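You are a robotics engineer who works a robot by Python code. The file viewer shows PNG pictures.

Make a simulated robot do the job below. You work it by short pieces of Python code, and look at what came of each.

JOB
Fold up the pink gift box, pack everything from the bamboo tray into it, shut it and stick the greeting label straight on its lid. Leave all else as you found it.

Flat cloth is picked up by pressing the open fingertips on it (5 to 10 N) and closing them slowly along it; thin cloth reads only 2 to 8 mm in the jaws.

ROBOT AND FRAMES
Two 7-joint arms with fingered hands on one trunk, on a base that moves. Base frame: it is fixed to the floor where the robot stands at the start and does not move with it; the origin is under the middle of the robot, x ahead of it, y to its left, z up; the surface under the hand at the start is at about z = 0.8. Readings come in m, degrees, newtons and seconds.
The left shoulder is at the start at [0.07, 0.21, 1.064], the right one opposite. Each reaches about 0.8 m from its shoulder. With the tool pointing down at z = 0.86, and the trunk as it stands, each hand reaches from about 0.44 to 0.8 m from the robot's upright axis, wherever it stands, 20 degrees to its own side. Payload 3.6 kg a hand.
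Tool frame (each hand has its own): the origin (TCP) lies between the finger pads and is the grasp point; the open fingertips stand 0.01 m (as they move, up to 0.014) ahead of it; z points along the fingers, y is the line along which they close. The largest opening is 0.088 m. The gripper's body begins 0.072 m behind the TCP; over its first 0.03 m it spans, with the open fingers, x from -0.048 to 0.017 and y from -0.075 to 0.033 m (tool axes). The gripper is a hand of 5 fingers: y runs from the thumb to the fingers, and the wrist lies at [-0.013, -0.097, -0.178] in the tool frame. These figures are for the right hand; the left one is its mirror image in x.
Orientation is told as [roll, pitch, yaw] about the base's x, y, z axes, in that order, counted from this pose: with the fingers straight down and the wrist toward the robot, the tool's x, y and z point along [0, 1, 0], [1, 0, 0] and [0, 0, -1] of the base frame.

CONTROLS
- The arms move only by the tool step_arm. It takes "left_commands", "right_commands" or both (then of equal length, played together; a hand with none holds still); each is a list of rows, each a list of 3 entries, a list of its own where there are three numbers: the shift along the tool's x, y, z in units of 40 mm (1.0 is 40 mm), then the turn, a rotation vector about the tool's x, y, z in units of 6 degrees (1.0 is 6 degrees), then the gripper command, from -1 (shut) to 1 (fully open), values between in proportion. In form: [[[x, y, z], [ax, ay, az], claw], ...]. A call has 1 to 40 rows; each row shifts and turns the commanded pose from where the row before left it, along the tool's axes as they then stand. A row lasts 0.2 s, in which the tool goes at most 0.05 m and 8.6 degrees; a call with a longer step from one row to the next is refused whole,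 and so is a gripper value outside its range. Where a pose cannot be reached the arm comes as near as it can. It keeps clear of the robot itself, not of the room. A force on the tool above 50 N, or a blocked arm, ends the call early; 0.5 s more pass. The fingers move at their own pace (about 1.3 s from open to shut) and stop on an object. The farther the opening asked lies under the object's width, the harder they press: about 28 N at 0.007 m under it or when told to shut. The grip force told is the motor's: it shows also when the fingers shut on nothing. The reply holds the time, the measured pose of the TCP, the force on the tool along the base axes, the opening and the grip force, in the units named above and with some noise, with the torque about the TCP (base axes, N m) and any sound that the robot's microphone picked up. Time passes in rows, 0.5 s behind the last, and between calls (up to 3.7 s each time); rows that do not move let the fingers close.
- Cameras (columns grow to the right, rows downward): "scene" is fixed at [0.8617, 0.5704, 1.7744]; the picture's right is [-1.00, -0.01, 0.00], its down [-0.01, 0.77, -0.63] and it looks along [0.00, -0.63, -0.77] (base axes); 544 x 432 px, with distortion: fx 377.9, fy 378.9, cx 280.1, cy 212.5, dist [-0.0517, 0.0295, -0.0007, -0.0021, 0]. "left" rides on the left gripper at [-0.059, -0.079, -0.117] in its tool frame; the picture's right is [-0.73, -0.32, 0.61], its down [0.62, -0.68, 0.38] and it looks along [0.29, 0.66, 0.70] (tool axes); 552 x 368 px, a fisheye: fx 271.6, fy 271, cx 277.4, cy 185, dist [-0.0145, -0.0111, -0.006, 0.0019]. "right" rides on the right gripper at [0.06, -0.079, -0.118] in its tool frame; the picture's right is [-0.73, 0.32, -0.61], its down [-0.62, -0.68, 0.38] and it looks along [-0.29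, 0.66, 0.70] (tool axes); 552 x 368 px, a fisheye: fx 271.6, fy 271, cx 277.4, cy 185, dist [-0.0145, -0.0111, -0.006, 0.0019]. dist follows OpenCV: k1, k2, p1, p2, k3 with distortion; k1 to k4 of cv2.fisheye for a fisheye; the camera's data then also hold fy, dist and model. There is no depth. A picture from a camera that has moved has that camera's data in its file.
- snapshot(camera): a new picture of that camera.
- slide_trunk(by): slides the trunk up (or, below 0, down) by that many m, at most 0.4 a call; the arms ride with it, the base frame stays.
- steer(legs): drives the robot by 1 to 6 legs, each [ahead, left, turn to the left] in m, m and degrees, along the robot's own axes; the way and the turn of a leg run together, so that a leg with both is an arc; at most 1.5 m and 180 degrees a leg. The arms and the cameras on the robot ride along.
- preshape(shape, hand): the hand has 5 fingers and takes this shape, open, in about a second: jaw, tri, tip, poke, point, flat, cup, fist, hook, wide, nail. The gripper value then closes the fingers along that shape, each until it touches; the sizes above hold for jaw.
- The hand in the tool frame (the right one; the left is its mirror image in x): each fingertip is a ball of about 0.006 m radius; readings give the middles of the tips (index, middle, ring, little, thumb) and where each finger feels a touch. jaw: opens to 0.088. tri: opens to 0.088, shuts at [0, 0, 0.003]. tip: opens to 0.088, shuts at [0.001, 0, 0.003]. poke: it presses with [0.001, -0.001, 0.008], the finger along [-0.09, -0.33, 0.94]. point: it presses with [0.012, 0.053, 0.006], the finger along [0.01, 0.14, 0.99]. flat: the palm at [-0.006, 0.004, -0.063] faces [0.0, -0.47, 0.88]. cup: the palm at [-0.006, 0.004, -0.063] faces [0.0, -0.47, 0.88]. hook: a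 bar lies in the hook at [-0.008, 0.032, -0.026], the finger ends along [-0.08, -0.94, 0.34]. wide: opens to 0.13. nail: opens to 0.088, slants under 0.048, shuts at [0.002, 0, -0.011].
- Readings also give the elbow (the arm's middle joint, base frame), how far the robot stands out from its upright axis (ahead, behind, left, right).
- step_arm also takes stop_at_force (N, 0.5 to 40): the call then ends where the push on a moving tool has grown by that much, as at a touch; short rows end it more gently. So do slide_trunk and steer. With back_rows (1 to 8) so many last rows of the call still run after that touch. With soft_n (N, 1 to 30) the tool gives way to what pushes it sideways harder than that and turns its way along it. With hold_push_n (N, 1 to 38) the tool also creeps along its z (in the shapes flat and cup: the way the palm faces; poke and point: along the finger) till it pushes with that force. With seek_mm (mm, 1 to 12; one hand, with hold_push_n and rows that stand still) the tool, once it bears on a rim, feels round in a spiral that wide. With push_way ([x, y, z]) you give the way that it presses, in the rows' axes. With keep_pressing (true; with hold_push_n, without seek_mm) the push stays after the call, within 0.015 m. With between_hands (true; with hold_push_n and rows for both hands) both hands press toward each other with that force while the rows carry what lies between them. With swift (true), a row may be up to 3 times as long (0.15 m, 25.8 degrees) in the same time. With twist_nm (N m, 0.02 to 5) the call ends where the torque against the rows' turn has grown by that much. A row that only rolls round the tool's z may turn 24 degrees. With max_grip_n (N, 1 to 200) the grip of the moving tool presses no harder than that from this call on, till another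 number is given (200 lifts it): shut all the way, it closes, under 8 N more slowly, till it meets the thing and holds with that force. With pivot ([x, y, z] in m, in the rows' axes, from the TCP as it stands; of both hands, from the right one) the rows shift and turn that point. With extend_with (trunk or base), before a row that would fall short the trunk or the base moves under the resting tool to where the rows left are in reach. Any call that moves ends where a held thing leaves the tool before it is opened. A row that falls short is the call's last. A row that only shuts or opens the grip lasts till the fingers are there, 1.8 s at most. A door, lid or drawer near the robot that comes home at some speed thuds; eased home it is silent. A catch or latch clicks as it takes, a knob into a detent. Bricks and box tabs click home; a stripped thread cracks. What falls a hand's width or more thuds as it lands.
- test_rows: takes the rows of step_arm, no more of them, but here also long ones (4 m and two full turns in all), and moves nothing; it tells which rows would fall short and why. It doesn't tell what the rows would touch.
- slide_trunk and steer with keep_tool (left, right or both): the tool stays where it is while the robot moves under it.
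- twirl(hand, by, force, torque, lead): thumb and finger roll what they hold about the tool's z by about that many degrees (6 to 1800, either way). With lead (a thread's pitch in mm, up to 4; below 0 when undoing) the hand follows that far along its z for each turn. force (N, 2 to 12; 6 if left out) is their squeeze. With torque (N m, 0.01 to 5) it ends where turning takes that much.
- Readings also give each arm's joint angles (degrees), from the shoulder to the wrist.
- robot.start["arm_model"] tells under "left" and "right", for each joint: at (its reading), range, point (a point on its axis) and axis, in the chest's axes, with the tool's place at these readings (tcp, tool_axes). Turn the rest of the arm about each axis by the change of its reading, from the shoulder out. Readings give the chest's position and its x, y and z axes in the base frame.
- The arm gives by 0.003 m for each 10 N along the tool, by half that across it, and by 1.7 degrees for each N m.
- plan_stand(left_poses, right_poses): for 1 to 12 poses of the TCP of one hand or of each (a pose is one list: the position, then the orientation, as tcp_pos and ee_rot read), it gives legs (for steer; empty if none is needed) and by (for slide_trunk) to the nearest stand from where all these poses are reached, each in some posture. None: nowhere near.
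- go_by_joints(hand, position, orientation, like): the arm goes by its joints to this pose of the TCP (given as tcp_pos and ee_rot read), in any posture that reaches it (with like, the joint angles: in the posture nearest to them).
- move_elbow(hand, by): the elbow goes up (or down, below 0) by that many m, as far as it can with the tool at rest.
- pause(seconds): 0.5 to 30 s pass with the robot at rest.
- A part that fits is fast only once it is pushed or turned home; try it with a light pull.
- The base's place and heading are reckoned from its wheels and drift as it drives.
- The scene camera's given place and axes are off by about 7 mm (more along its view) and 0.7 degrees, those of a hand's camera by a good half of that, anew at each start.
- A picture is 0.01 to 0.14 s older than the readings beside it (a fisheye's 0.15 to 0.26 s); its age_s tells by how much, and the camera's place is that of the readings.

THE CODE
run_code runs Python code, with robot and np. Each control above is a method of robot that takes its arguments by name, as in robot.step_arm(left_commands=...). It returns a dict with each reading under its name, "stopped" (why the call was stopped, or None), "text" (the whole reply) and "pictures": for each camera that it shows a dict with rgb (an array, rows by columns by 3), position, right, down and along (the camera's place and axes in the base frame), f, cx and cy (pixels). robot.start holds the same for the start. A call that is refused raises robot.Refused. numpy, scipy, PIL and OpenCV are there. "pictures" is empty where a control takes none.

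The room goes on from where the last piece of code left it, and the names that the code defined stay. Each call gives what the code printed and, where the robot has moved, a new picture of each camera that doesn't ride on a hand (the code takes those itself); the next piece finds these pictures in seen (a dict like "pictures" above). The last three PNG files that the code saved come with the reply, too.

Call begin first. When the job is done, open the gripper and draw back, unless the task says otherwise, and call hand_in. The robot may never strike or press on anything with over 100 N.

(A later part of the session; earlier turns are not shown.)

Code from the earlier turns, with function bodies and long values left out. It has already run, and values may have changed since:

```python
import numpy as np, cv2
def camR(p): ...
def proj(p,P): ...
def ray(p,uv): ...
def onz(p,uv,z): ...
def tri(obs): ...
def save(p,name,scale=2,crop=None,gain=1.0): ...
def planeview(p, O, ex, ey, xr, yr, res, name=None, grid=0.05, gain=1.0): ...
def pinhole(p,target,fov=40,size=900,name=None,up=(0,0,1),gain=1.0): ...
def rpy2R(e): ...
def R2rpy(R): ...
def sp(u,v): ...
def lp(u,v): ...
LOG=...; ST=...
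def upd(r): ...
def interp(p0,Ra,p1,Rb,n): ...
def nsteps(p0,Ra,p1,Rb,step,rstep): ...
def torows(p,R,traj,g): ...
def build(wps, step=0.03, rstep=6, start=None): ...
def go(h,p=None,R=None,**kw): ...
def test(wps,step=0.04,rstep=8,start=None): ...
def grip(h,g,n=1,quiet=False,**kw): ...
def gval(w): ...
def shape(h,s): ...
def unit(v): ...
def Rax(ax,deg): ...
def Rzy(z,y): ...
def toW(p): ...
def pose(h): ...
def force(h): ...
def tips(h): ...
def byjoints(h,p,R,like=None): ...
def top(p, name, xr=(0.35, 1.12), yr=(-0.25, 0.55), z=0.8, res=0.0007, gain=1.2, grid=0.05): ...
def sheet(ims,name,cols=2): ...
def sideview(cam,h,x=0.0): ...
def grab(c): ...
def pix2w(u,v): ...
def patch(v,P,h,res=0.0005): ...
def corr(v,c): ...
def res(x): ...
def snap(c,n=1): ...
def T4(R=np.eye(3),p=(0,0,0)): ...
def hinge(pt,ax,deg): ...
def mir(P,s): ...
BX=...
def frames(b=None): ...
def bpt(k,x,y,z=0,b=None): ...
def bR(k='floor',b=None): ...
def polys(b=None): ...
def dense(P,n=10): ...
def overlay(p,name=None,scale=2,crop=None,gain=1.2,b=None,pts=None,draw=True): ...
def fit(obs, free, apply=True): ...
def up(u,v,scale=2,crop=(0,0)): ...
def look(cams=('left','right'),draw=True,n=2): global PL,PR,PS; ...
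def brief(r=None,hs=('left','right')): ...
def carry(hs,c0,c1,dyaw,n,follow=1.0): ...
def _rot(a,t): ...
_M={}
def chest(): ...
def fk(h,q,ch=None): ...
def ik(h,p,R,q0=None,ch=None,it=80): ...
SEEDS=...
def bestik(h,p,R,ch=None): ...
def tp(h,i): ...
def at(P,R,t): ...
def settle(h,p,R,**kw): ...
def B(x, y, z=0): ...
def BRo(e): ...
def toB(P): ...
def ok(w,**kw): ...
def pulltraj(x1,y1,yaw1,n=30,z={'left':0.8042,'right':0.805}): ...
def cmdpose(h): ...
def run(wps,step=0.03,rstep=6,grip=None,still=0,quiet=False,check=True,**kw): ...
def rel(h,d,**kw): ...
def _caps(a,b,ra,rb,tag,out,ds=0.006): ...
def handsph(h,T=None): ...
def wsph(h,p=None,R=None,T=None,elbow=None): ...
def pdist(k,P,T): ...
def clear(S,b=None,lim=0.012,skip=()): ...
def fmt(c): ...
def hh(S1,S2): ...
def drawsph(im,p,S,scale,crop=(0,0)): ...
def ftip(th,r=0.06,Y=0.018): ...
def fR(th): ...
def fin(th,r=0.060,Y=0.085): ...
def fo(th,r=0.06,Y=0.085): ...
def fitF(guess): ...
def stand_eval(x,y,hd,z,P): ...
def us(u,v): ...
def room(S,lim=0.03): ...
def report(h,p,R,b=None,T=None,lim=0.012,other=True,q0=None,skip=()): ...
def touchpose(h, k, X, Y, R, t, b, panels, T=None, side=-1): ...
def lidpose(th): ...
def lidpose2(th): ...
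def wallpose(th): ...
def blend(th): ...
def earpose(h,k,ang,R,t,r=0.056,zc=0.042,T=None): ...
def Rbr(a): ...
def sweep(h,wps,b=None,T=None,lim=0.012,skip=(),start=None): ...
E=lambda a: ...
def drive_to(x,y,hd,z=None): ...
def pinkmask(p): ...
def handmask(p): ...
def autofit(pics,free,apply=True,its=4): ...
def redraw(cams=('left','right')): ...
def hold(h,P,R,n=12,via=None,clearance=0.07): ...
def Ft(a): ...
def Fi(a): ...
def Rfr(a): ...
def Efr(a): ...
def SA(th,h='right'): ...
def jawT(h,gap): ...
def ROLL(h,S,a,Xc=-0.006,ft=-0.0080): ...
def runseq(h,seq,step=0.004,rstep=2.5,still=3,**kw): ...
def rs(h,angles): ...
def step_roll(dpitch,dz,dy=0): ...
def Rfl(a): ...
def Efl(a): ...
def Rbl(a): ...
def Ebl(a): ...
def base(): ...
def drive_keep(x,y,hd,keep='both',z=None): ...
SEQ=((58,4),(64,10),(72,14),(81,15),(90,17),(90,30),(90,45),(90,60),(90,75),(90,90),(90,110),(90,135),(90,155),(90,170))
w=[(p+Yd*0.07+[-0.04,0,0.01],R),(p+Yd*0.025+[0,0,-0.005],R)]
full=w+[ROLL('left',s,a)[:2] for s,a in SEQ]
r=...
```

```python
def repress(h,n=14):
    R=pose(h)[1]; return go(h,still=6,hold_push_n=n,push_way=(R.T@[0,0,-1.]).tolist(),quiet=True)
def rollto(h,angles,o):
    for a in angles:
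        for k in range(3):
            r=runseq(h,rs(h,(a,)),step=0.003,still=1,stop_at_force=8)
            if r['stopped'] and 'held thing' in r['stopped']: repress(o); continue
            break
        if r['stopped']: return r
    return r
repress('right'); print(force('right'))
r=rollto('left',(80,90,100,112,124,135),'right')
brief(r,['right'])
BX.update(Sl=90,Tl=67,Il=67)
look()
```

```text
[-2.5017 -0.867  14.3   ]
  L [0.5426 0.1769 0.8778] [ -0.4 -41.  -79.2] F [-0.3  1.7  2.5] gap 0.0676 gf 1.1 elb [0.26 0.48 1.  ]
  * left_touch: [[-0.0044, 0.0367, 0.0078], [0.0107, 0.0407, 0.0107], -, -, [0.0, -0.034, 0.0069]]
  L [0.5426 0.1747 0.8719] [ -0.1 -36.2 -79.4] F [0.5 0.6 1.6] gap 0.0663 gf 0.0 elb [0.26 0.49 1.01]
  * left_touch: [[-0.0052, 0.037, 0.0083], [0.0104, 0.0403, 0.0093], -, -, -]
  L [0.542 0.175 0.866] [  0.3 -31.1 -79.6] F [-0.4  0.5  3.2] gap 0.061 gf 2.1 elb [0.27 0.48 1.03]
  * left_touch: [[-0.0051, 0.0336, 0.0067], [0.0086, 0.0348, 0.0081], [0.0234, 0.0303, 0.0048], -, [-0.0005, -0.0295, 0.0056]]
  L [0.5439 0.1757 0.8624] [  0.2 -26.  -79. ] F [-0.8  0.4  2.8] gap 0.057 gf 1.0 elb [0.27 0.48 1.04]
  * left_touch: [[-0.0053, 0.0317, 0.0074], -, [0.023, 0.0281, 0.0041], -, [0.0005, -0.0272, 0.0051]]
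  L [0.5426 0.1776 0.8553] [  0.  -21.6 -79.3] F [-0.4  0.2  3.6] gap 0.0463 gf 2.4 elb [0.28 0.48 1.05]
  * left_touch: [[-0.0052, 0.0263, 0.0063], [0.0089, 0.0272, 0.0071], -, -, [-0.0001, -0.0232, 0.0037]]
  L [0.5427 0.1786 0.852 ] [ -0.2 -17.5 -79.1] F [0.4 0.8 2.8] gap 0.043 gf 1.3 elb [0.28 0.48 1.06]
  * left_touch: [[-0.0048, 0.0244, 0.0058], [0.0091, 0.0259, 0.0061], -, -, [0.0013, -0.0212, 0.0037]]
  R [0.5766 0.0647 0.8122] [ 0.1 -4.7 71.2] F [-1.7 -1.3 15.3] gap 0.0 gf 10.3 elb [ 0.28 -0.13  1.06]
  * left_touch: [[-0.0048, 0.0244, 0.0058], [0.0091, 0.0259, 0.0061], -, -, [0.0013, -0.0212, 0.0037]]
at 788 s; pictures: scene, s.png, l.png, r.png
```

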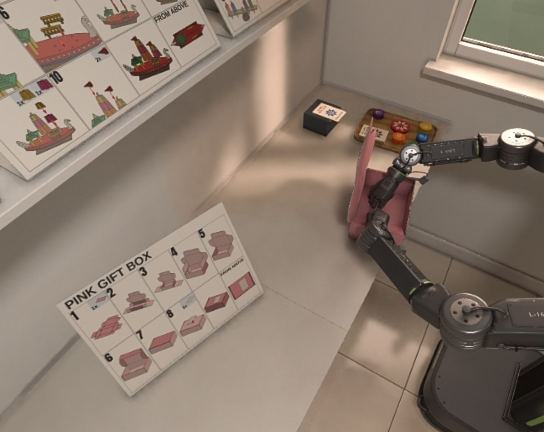

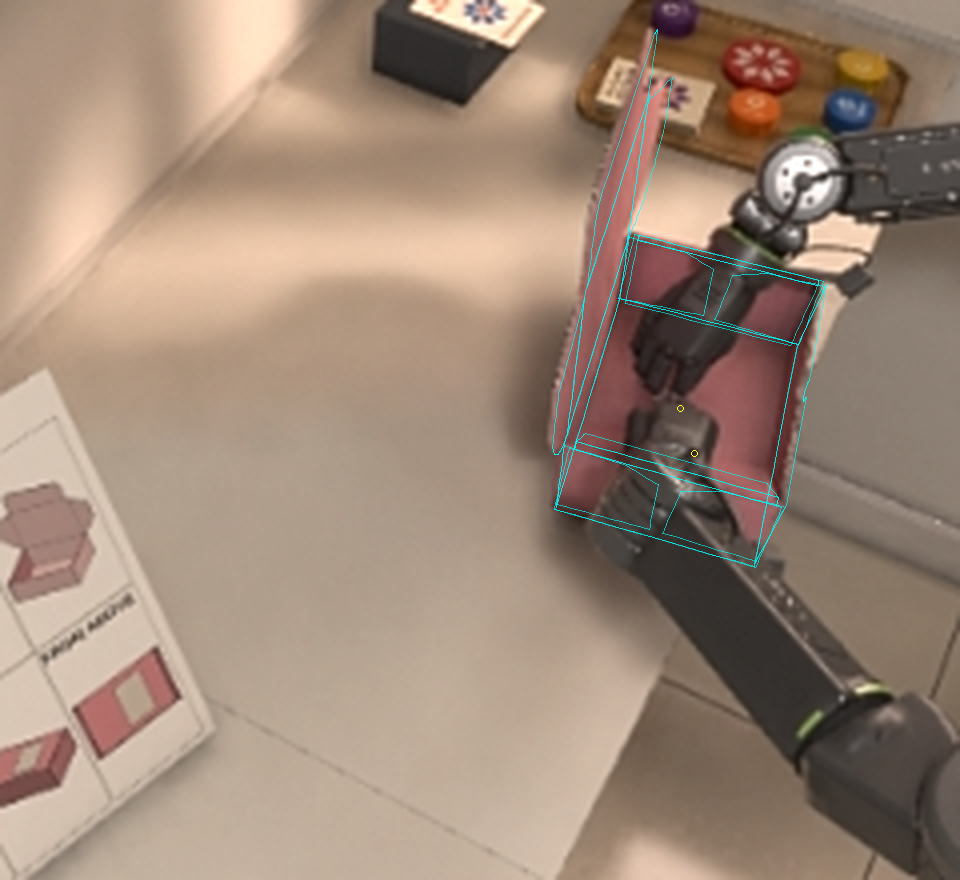

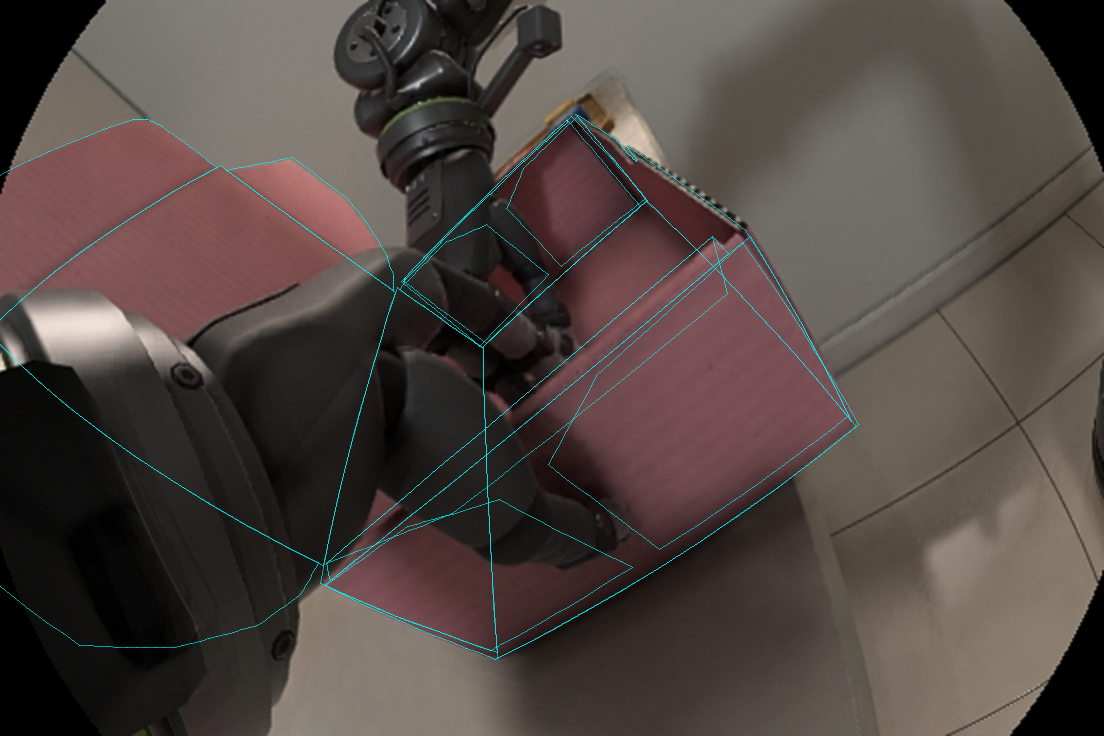

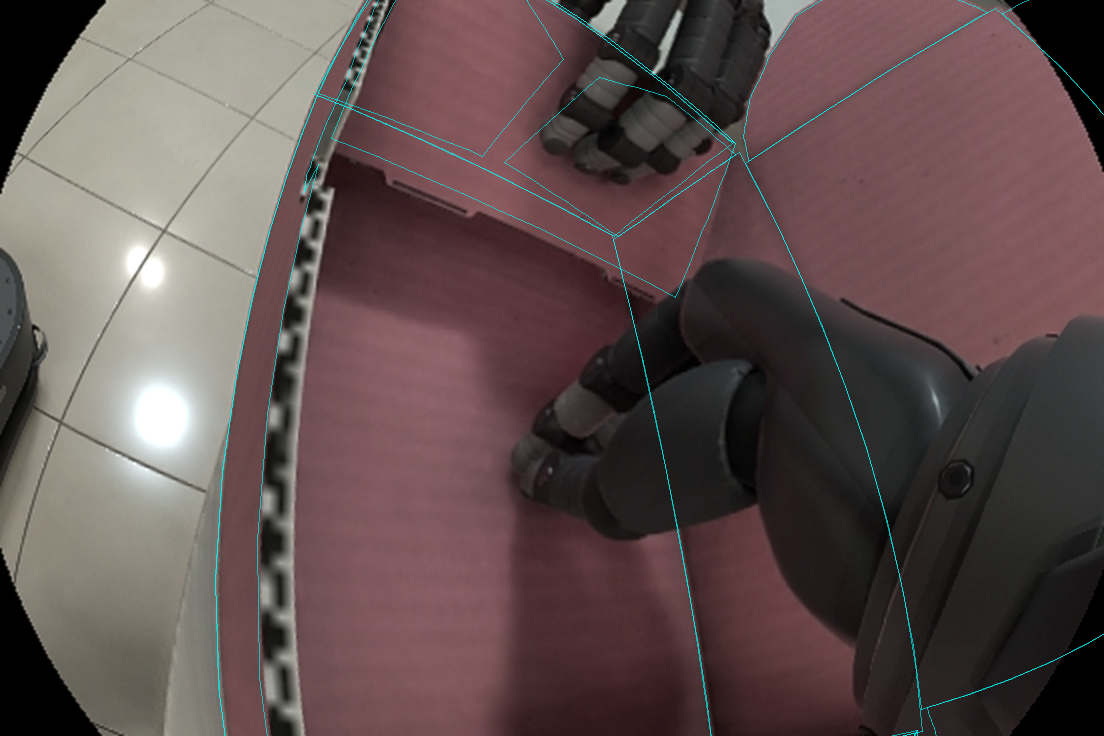

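```python
r=rollto('left',(145,155,163,169),'right')
r=grip('left',-1,4,max_grip_n=22)
def step_rollL(dpitch,dz,dy=0):
    p,R=cmdpose('left'); t=np.array([0,-0.010,0.002]); P=p+R@t+[0,0,dz]+bR()[:,1]*dy
    R2=Rax(bR()[:,0],-dpitch)@R
    r=go('left',P-R2@t,R2,step=0.001,rstep=1.0,still=3); print(np.round(toB(tips('left'))[[0,1,4]],4).tolist()); return r
print(np.round(toB(tips('left'))[[0,1,4]],4).tolist())
r=step_rollL(3,0.001,0)
r=step_rollL(3,0.0005,0)
brief(r,['right'])
PR=snap('right',3); overlay(PR,'a.png',5,(150,20,380,150),gain=2.0,draw=False)
```

```text
L [0.5407 0.182  0.8454] [  0.  -12.7 -79.1] F [0.6 2.9 3.7] gap 0.0354 gf 3.9 elb [0.29 0.47 1.07]
  * left_touch: [[-0.0047, 0.02, 0.0046], [0.0095, 0.0203, 0.0051], -, -, [0.0017, -0.0157, 0.0029]]
  L [0.5417 0.1846 0.8438] [  0.   -8.4 -78.9] F [-0.3  0.4  3.4] gap 0.0278 gf 2.5 elb [0.29 0.47 1.08]
  * left_touch: [[-0.0048, 0.014, 0.0036], [0.0092, 0.0164, 0.0048], -, -, [-0.0001, -0.013, 0.0036]]
  L [0.5406 0.1864 0.8412] [  0.2  -5.2 -79.4] F [-1.3  0.8  2.1] gap 0.0235 gf 1.8 elb [0.3  0.46 1.08]
  * left_touch: [[-0.0046, 0.0129, 0.004], -, -, -, [0.0, -0.0101, 0.0033]]
  * right_touch: [[0.0042, 0.0034, 0.0064], -, -, -, -]
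  L [0.5416 0.1888 0.8408] [  0.   -3.4 -79.5] F [-1.8 -1.1  3.9] gap 0.0209 gf 9.7 elb [0.3  0.45 1.09]
  * left_touch: [[-0.0056, 0.0131, 0.003], [0.0092, 0.0132, 0.0026], [0.024, 0.0129, 0.0006], -, [0.0001, -0.0089, 0.0026]]
  * right_touch: [[0.0044, 0.0031, 0.0058], -, -, -, -]
  L [0.5417 0.1889 0.841 ] [  0.   -3.4 -79.5] F [-1.2 -0.8  3.4] gap 0.0189 gf 21.9 elb [0.3  0.45 1.09]
  * left_mean force: [-1.85, -0.34, 3.67]
  * left_touch: [[-0.0056, 0.0131, 0.0039], [0.0092, 0.0132, 0.0028], [0.0224, 0.0119, 0.0006], [0.0358, 0.0106, -0.0094], [-0.0003, -0.0094, 0.0021]]
  * right_touch: [[0.0039, 0.0024, 0.0061], -, -, -, -]
[[-0.0114, 0.099, 0.0389], [0.0041, 0.0978, 0.0393], [-0.0053, 0.1276, 0.0388]]
  L [0.541  0.1896 0.8409] [  0.   -5.8 -79.8] F [ 1.7 -1.6  1.4] gap 0.019 gf 22.2 elb [0.3  0.47 1.08]
  * left_mean force: [0.6, -2.28, 0.58]
  * left_touch: [[-0.0064, 0.0126, 0.0032], [0.009, 0.0136, 0.0031], [0.023, 0.012, 0.0007], [0.0362, 0.0099, -0.0097], [0.0002, -0.0094, 0.0021]]
  * right_touch: [[0.0043, 0.0033, 0.0054], -, -, -, -]
[[-0.0121, 0.0998, 0.0395], [0.0034, 0.0985, 0.0399], [-0.0064, 0.1275, 0.0372]]
  L [0.541  0.1901 0.8409] [ -0.   -8.6 -79.5] F [-1.1  1.5  0.2] gap 0.0179 gf 22.0 elb [0.29 0.47 1.08]
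  * left_mean force: [-0.18, 0.82, -0.2]
  * left_touch: [[-0.0066, 0.0122, 0.0031], [0.0104, 0.0117, 0.0025], [0.0235, 0.0117, 0.0012], [0.0352, 0.0097, -0.0109], [-0.0005, -0.0082, 0.0021]]
  * right_touch: [[0.0035, 0.0029, 0.0059], -, -, -, -]
[[-0.0118, 0.1002, 0.0403], [0.004, 0.1004, 0.0404], [-0.0063, 0.1277, 0.0366]]
  R [0.5768 0.0646 0.8122] [ 0.  -4.7 71.2] F [-2.7 -1.8 15. ] gap 0.0 gf 10.0 elb [ 0.28 -0.13  1.06]
  * left_touch: [[-0.0066, 0.0122, 0.0031], [0.0104, 0.0117, 0.0025], [0.0235, 0.0117, 0.0012], [0.0352, 0.0097, -0.0109], [-0.0005, -0.0082, 0.0021]]
  * right_mean force: [-2.4, 0.4, 13.95]
  * right_touch: [[0.0035, 0.0029, 0.0059], -, -, -, -]
at 797 s; pictures: scene, a.png
```

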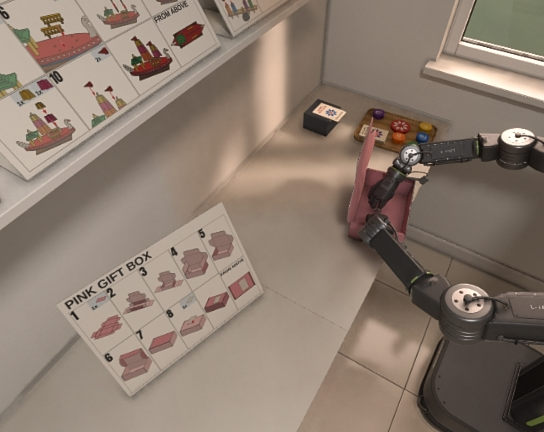

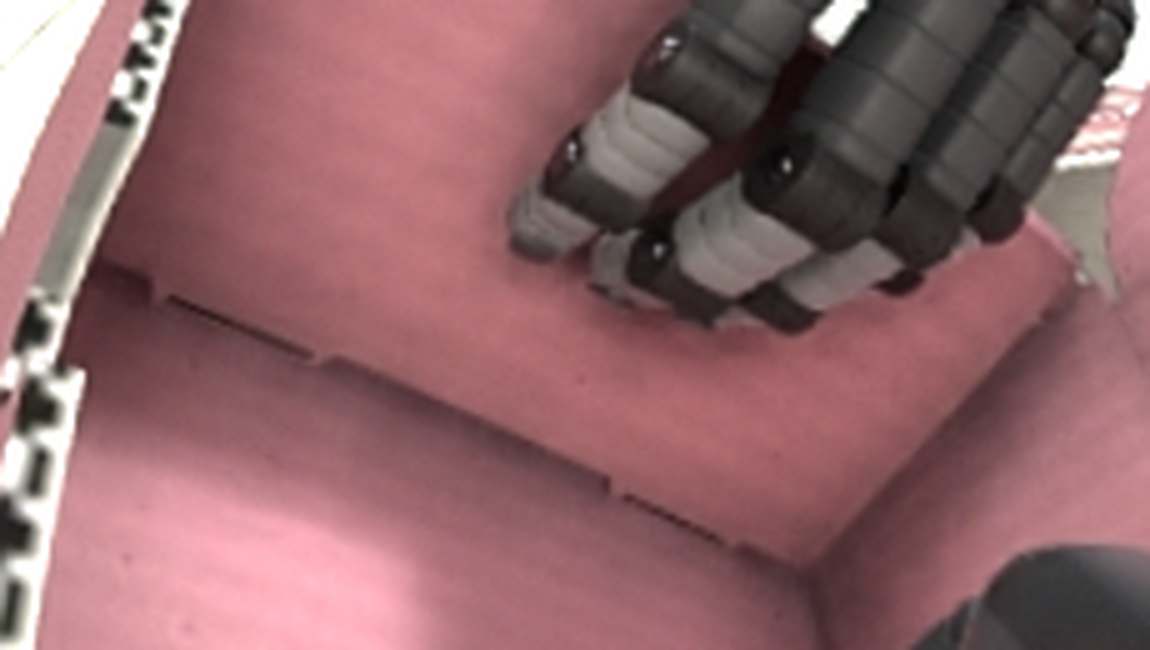

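```python
for i in range(5):
    r=step_rollL(2.5,0.0005,0.0003)
    if ST['left_finger_gap']<0.009 or r['stopped']: break
PR=snap('right',3); overlay(PR,'a.png',5,(150,20,380,150),gain=2.0,draw=False)
PL=snap('left',2); overlay(PL,'b.png',2,draw=False)
```

```text
L [0.5406 0.1912 0.8397] [  0.  -11.3 -79.7] F [-0.3  2.4 -0.2] gap 0.0178 gf 22.4 elb [0.29 0.47 1.07]
  * left_mean force: [0.86, 2.2, -0.08]
  * left_touch: [[-0.006, 0.011, 0.0028], [0.0077, 0.0108, 0.0024], [0.0225, 0.0101, -0.0003], [0.0362, 0.0099, -0.0102], [0.0, -0.0081, 0.0024]]
[[-0.0116, 0.1028, 0.0382], [0.0019, 0.1024, 0.041], [-0.0059, 0.1281, 0.0363]]
  L [0.5403 0.1902 0.8425] [  0.1 -14.  -79.6] F [0.1 2.2 0. ] gap 0.0169 gf 22.0 elb [0.29 0.48 1.06]
  * left_mean force: [1.91, 1.9, 0.01]
  * left_touch: [[-0.0053, 0.0098, 0.0023], [0.0076, 0.0102, 0.0011], [0.0224, 0.0094, -0.0005], [0.0356, 0.0105, -0.01], [0.0001, -0.008, 0.0024]]
[[-0.0129, 0.1036, 0.0429], [0.0017, 0.1025, 0.0437], [-0.0065, 0.127, 0.0386]]
  L [0.5408 0.1904 0.8416] [  0.  -16.1 -79.6] F [ 0.3  2.4 -0.6] gap 0.0158 gf 21.9 elb [0.28 0.48 1.06]
  * left_mean force: [2.23, 1.57, -1.29]
  * left_touch: [[-0.0057, 0.0078, 0.0024], [0.009, 0.0084, 0.0011], [0.0228, 0.0076, 0.0004], [0.0357, 0.0096, -0.0112], [-0.0001, -0.0063, 0.0014]]
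[[-0.0113, 0.1044, 0.0434], [0.0034, 0.1035, 0.0436], [-0.0059, 0.1269, 0.0373]]
  L [0.5408 0.192  0.842 ] [ -0.3 -18.8 -79.5] F [ 0.9  2.2 -1.6] gap 0.0148 gf 22.1 elb [0.28 0.48 1.05]
  * left_mean force: [1.89, 1.33, -2.18]
  * left_touch: [[-0.0044, 0.008, 0.0012], [0.0085, 0.0074, 0.0008], [0.0229, 0.008, -0.0013], [0.0367, 0.01, -0.0111], [0.0004, -0.0063, 0.0034]]
  * right_touch: [[0.004, 0.0021, 0.006], -, -, -, -]
[[-0.0102, 0.1074, 0.0437], [0.0028, 0.1059, 0.0441], [-0.0056, 0.1283, 0.0372]]
  L [0.5404 0.1925 0.8428] [ -0.3 -21.  -79.7] F [-1.3  3.1 -2.3] gap 0.0112 gf 21.5 elb [0.27 0.49 1.04]
  * left_mean force: [0.81, 2.96, -1.96]
  * left_touch: [[-0.0054, 0.0061, 0.0007], [0.0092, 0.0062, -0.0001], [0.0231, 0.0053, -0.0019], [0.0374, 0.0089, -0.0106], [0.0, -0.0061, 0.0036]]
  * right_touch: [[0.004, 0.0014, 0.0058], -, -, -, -]
[[-0.0103, 0.1096, 0.0442], [0.0037, 0.1081, 0.0446], [-0.0057, 0.1265, 0.0382]]
at 804 s; pictures: scene, a.png, b.png
```

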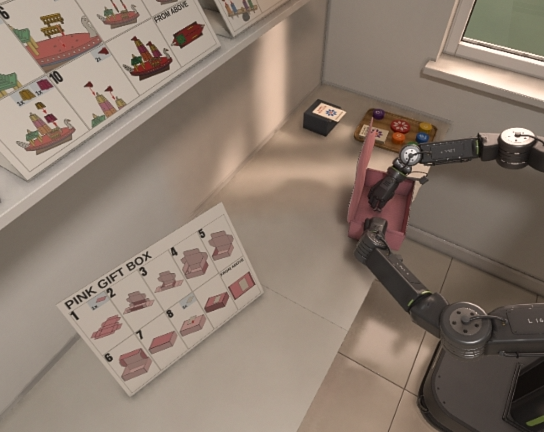

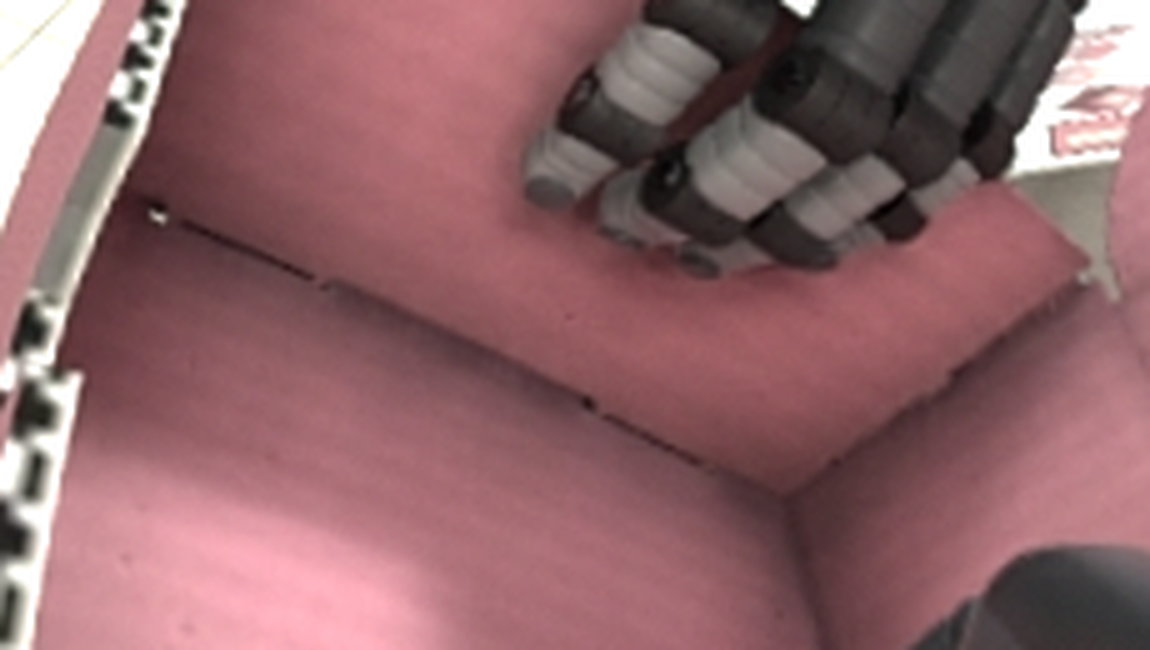

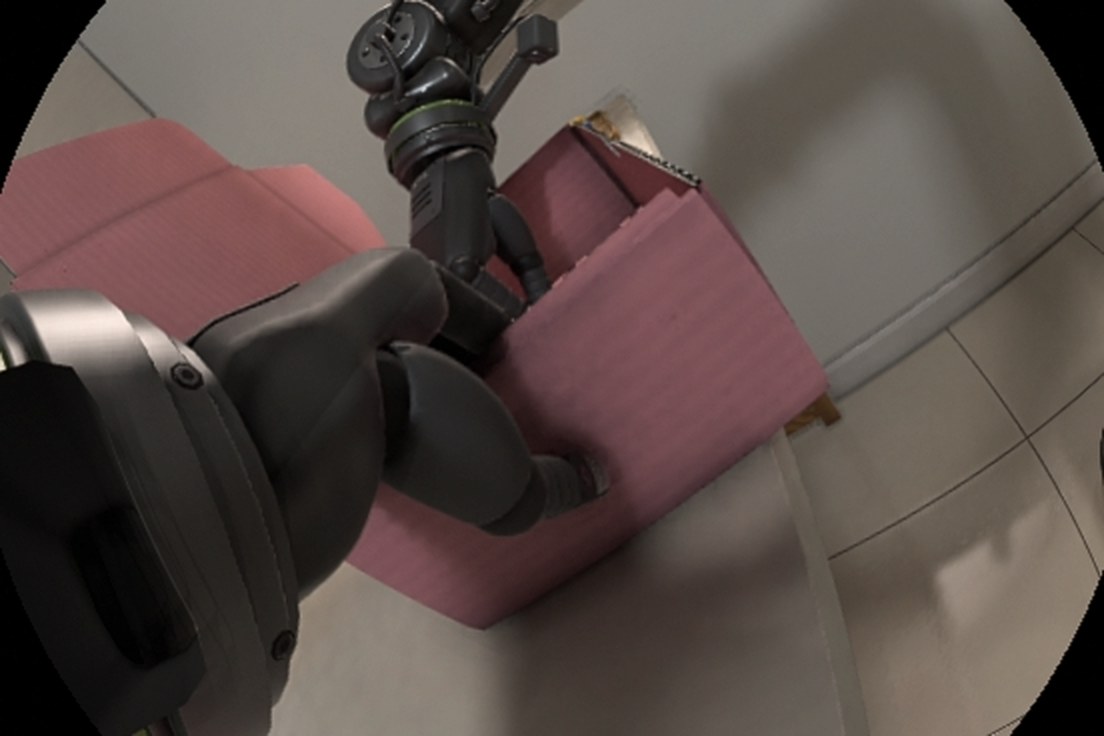

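```python
r=grip('left',-1,4)
n0=len(LOG)
for dp,dz in((-4,-0.001),(-4,-0.001),(-4,-0.001),(-3,-0.001),(-3,-0.0005),(-2,0)):
    r=step_rollL(dp,dz,0.0)
    if 'click' in r['text'] or r['stopped']: break
PR=snap('right',3); overlay(PR,'a.png',5,(150,20,380,150),gain=2.0,draw=False)
PL=snap('left',2); overlay(PL,'b.png',2,draw=False)
```

```text
L [0.5404 0.1925 0.8432] [ -0.4 -21.1 -79.8] F [-1.1  2.  -1.7] gap 0.008 gf 21.9 elb [0.27 0.49 1.04]
  * left_mean force: [0.57, 2.65, -2.17]
  * left_touch: [[-0.005, 0.0057, 0.0009], [0.0087, 0.0052, 0.0003], [0.0234, 0.006, -0.0017], [0.0416, 0.0168, -0.0325], [-0.0001, -0.0062, 0.0038]]
  L [0.5401 0.1925 0.8429] [  0.  -17.3 -79.7] F [-1.5  3.  -0.3] gap 0.0081 gf 21.5 elb [0.28 0.48 1.05]
  * left_mean force: [0.64, 3.22, 0.33]
  * left_touch: [[-0.0045, 0.0053, 0.0012], [0.0088, 0.0055, 0.0012], [0.0227, 0.0056, -0.0015], [0.0363, 0.0079, -0.0107], [-0.0001, -0.006, 0.0031]]
[[-0.011, 0.1115, 0.0436], [0.0027, 0.1093, 0.0433], [-0.006, 0.1268, 0.0388]]
  L [0.5403 0.192  0.8424] [ -0.3 -13.9 -79.3] F [-1.2  4.1 -0.1] gap 0.0081 gf 22.1 elb [0.29 0.48 1.06]
  * left_mean force: [0.89, 4.1, 0.09]
  * left_touch: [[-0.0055, 0.005, 0.0017], [0.01, 0.0048, 0.0005], [0.0231, 0.0048, -0.002], [0.0357, 0.0071, -0.0116], [-0.0002, -0.0064, 0.0031]]
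[[-0.0109, 0.1109, 0.0427], [0.0028, 0.1088, 0.0422], [-0.006, 0.1265, 0.0388]]
  L [0.5407 0.1902 0.8413] [  0.   -9.4 -79.8] F [-3.5  4.4  2.8] gap 0.008 gf 22.4 elb [0.29 0.47 1.07]
  * left_mean force: [-0.17, 6.01, 1.89]
  * left_touch: [[-0.0057, 0.0037, 0.002], [0.009, 0.0038, 0.0006], [0.0224, 0.0037, -0.0006], [0.0355, 0.0063, -0.0108], [-0.0003, -0.006, 0.0031]]
  * right_touch: [[0.0039, 0.0019, 0.0064], -, -, -, -]
  * heard: click, click
[[-0.0108, 0.1092, 0.041], [0.0029, 0.107, 0.0404], [-0.0058, 0.125, 0.0384]]
at 810 s; pictures: scene, a.png, b.png
```

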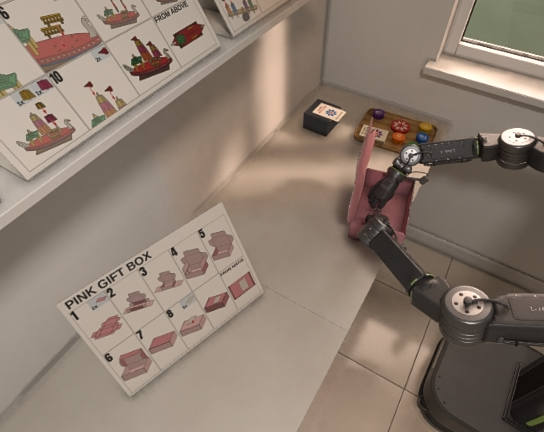

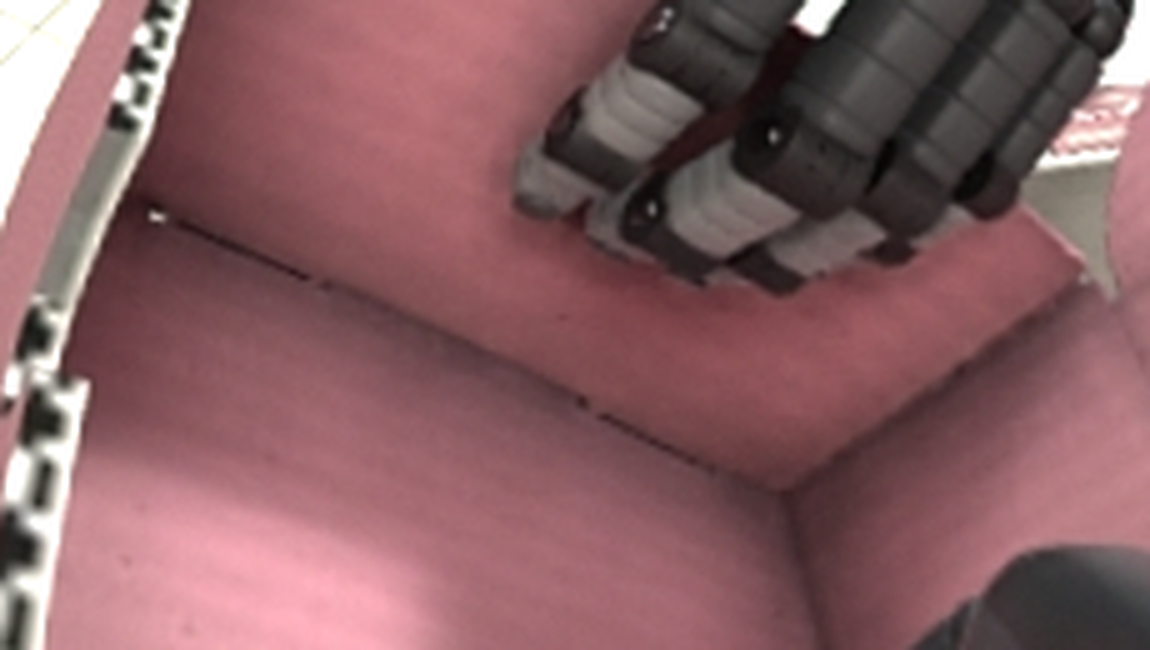

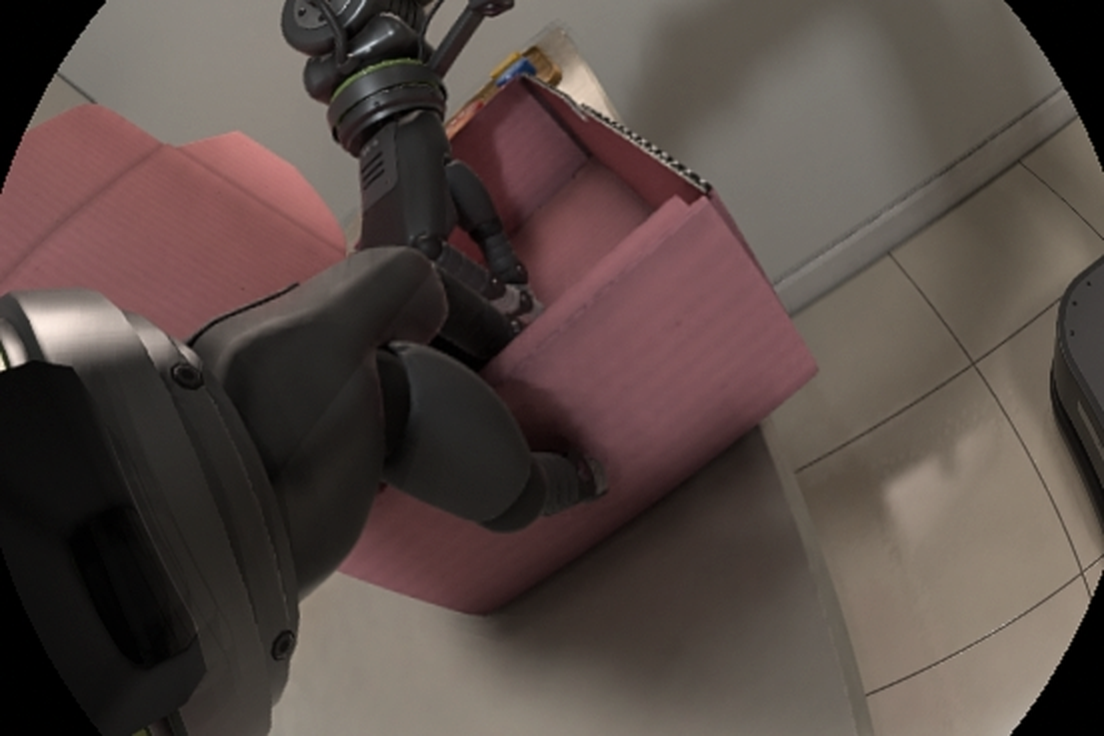

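```python
r=step_rollL(-3,-0.0007,0.0012)
r=step_rollL(-3,-0.0005,0.0008)
r=step_rollL(-2,0,0.0)
PR=snap('right',3); im1=overlay(PR,None,5,(150,20,380,150),gain=2.0,draw=False)
r=grip('left',gval(0.010),4); r=grip('left',gval(0.03),5)
PR=snap('right',3); im2=overlay(PR,None,5,(150,20,380,150),gain=2.0,draw=False)
sheet([im1,im2],'a.png',1)
PL=snap('left',2); overlay(PL,'b.png',2,draw=False)
```

```text
L [0.5408 0.1904 0.8412] [  0.   -6.8 -79.8] F [-2.9  1.8  4.6] gap 0.0071 gf 22.3 elb [0.29 0.47 1.08]
  * left_mean force: [-1.36, 3.27, 3.6]
  * left_touch: [[-0.0058, 0.0034, 0.0018], [0.0092, 0.0035, 0.0006], [0.0234, 0.0041, -0.0005], [0.0364, 0.0042, -0.0112], [0.0, -0.0058, 0.0031]]
  * right_touch: [[0.0043, 0.0035, 0.0057], -, -, -, -]
[[-0.0117, 0.1077, 0.0402], [0.003, 0.1072, 0.0399], [-0.0056, 0.1253, 0.0387]]
  L [0.5407 0.1906 0.8409] [  0.   -3.8 -79.8] F [-1.7  1.2  3.5] gap 0.0076 gf 21.7 elb [0.3  0.46 1.08]
  * left_mean force: [-1.38, 2.83, 4.06]
  * left_touch: [[-0.0049, 0.0049, 0.0024], [0.009, 0.0038, 0.0009], [0.0231, 0.0038, -0.0008], [0.0359, 0.0041, -0.0113], [0.0002, -0.0056, 0.0022]]
  * right_touch: [[0.0044, 0.0034, 0.0062], -, -, -, -]
  * heard: click, click
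[[-0.0111, 0.1092, 0.0396], [0.0029, 0.1075, 0.0391], [-0.0057, 0.1256, 0.0388]]
  L [0.5411 0.1921 0.8412] [  0.   -1.6 -79.8] F [-2.8  2.   5. ] gap 0.008 gf 21.4 elb [0.3  0.46 1.09]
  * left_mean force: [-1.28, 2.66, 5.89]
  * left_touch: [[-0.0057, 0.0053, 0.0019], [0.0084, 0.0042, 0.0004], [0.0228, 0.0048, -0.0006], [0.0358, 0.0042, -0.0117], [-0.0006, -0.0044, 0.0014]]
  * right_touch: [[0.0037, 0.0033, 0.0057], -, -, -, -]
[[-0.0106, 0.1106, 0.0396], [0.004, 0.1101, 0.039], [-0.0051, 0.127, 0.0395]]
  L [0.5411 0.192  0.8416] [ -0.1  -1.8 -79.8] F [-0.7  1.8 -0.7] gap 0.0116 gf 9.0 elb [0.3  0.45 1.09]
  * left_mean force: [-0.71, 1.19, -0.73]
  * left_touch: [-, -, -, -, [0.0003, -0.0044, 0.0021]]
  * right_touch: [[0.0036, 0.0037, 0.0061], -, -, -, -]
  L [0.5411 0.1918 0.8417] [ -0.1  -1.8 -79.8] F [-0.5 -0.3  0.2] gap 0.0293 gf 0.1 elb [0.3  0.45 1.09]
  * left_mean force: [0.0, 0.43, -0.24]
  * right_touch: [[0.0041, 0.0031, 0.0065], -, -, -, -]
at 818 s; pictures: scene, a.png, b.png
```

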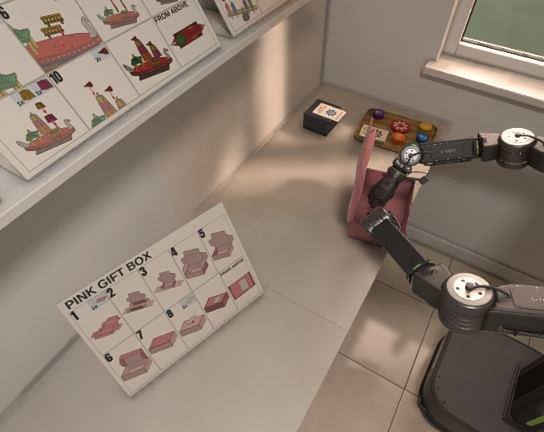

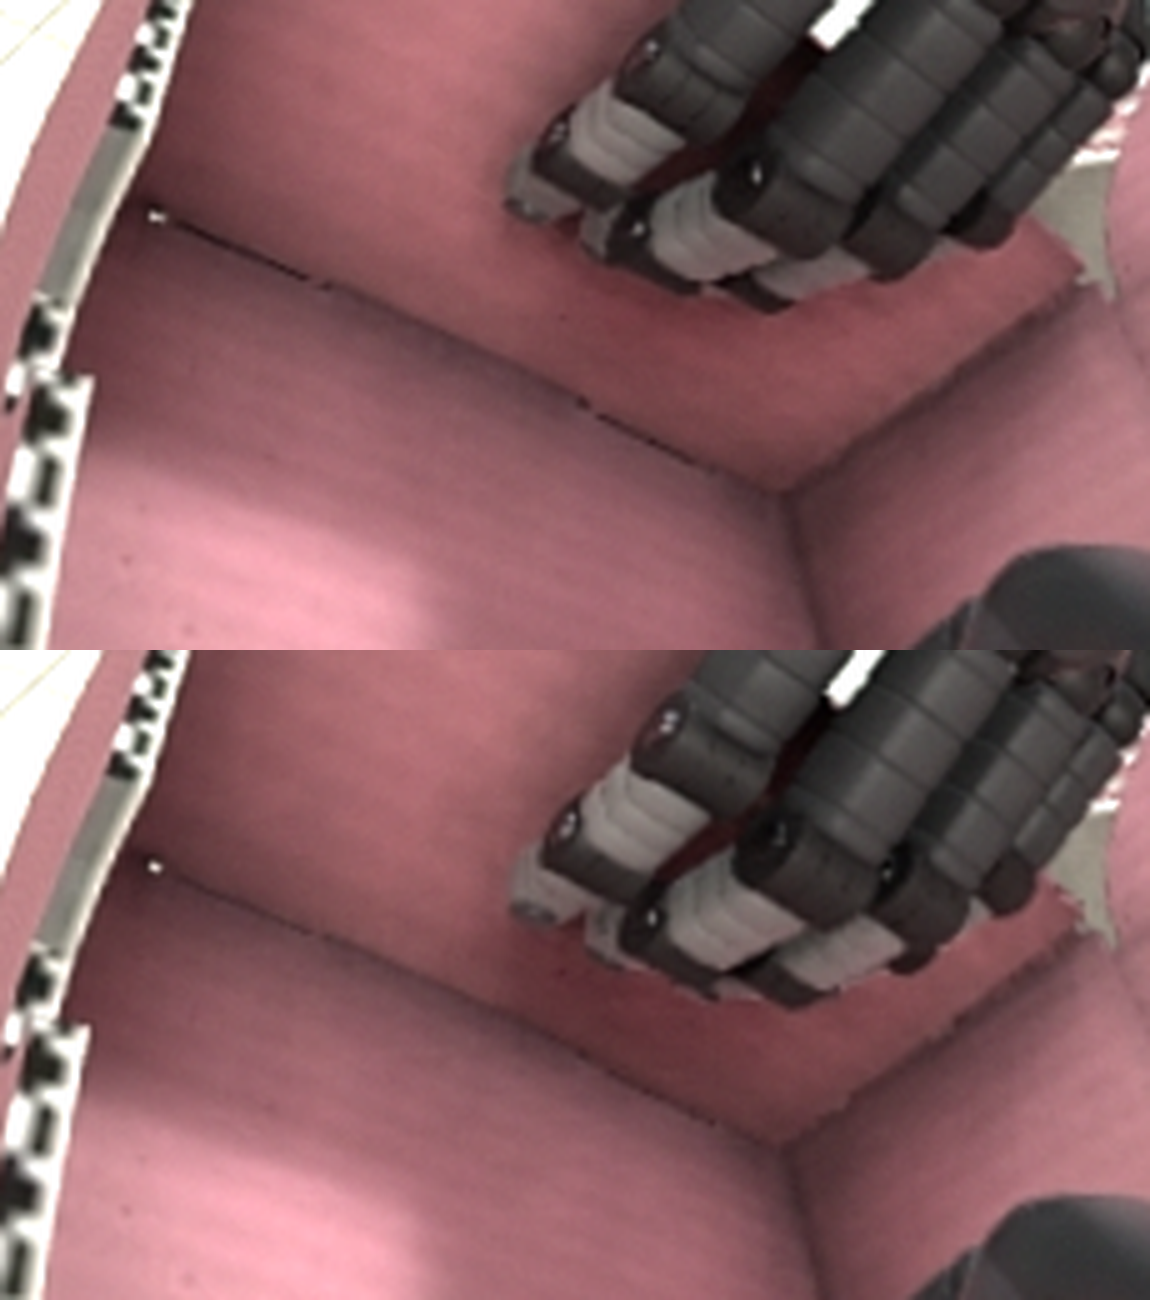

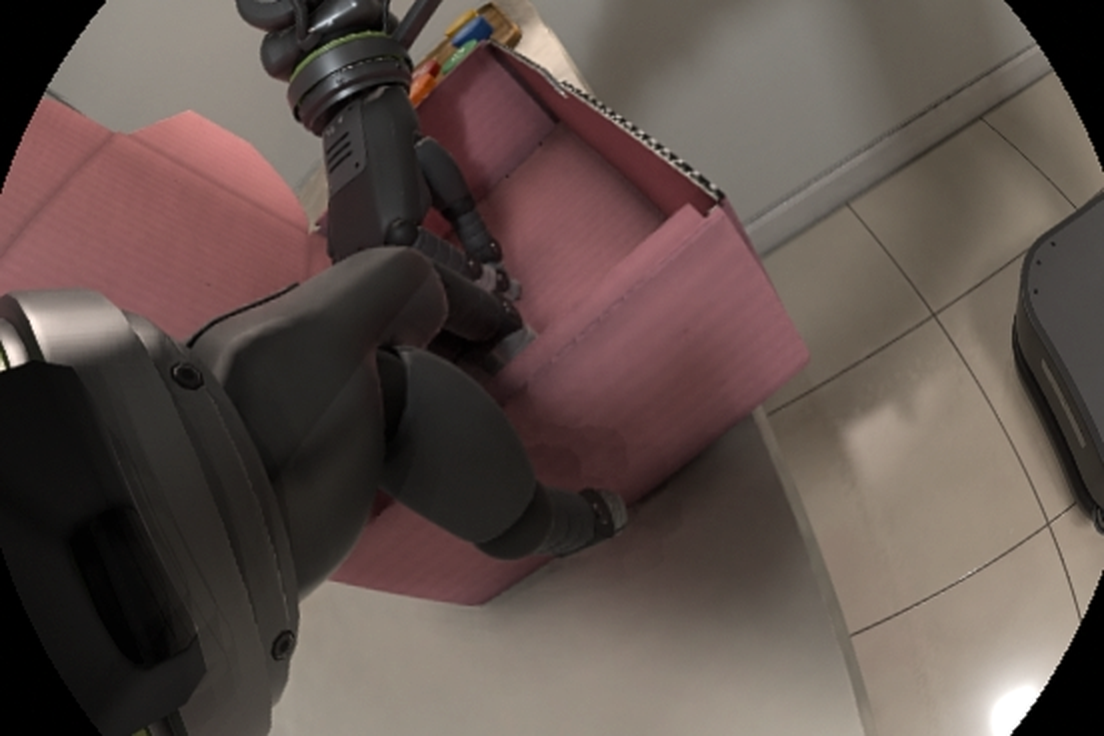

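```python
BX.update(Sl=90,Tl=90,Il=90,Fl=90,Bl=90,F=88,B=87)
p,R=pose('right')
r=run({'right':[(p+[0,0,0.03],R),(p+[-0.02,-0.02,0.11],R),(np.array([0.50,-0.13,0.98]),rpy2R([0,-8,45]))]},step=0.02,quiet=True)
p,R=pose('left')
r=go('left',p,Rax([0,0,1],-6)@R,rstep=2,quiet=True)
r=grip('left',-1,6,max_grip_n=16)
look(); autofit([PL,PR],['x','y','yaw'],its=5); autofit([PL,PR],['x','y','yaw','F','B'],its=3); redraw()
c0=np.array([BX['x'],BX['y'],0]); c1=np.array([0.615,0.08,0]); dyaw=0-BX['yaw']
w=carry(['left'],c0,c1,dyaw,6); print(ok(w))
```

```text
L [0.5398 0.1901 0.8408] [ -0.1  -1.9 -86.2] F [ 0.7 -0.   1.1] gap 0.0024 gf 15.8 elb [0.3  0.45 1.09]
  * left_mean force: [-0.24, -0.44, 0.16]
  * left_touch: [[-0.0046, 0.0027, 0.0024], [0.0096, 0.0007, 0.0034], [0.0226, -0.0009, 0.0001], -, [0.0001, -0.007, 0.002]]
{'x': 0.5746, 'y': 0.0755, 'yaw': 13.2} n [143, 150] med 0.62
{'x': 0.5748, 'y': 0.0757, 'yaw': 12.8, 'F': 87.4, 'B': 86.5} n [134, 156] med 0.51
NOT IN REACH: ['left hand would fall short: row 5, 6 (row 5: the arm is stretched; short by 0.014 m and 2.0 degrees; no clear posture reaches the last pose from here; it does with the base 0.1 m ahead and 0.0 to the left; it does with the tool turned by [3.0, -30.0, 1.0] degrees about the base axes; with extend_with the robot looks for a place from which the rows are in reach)']
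False
at 827 s; pictures: scene, s.png, l.png, r.png
```

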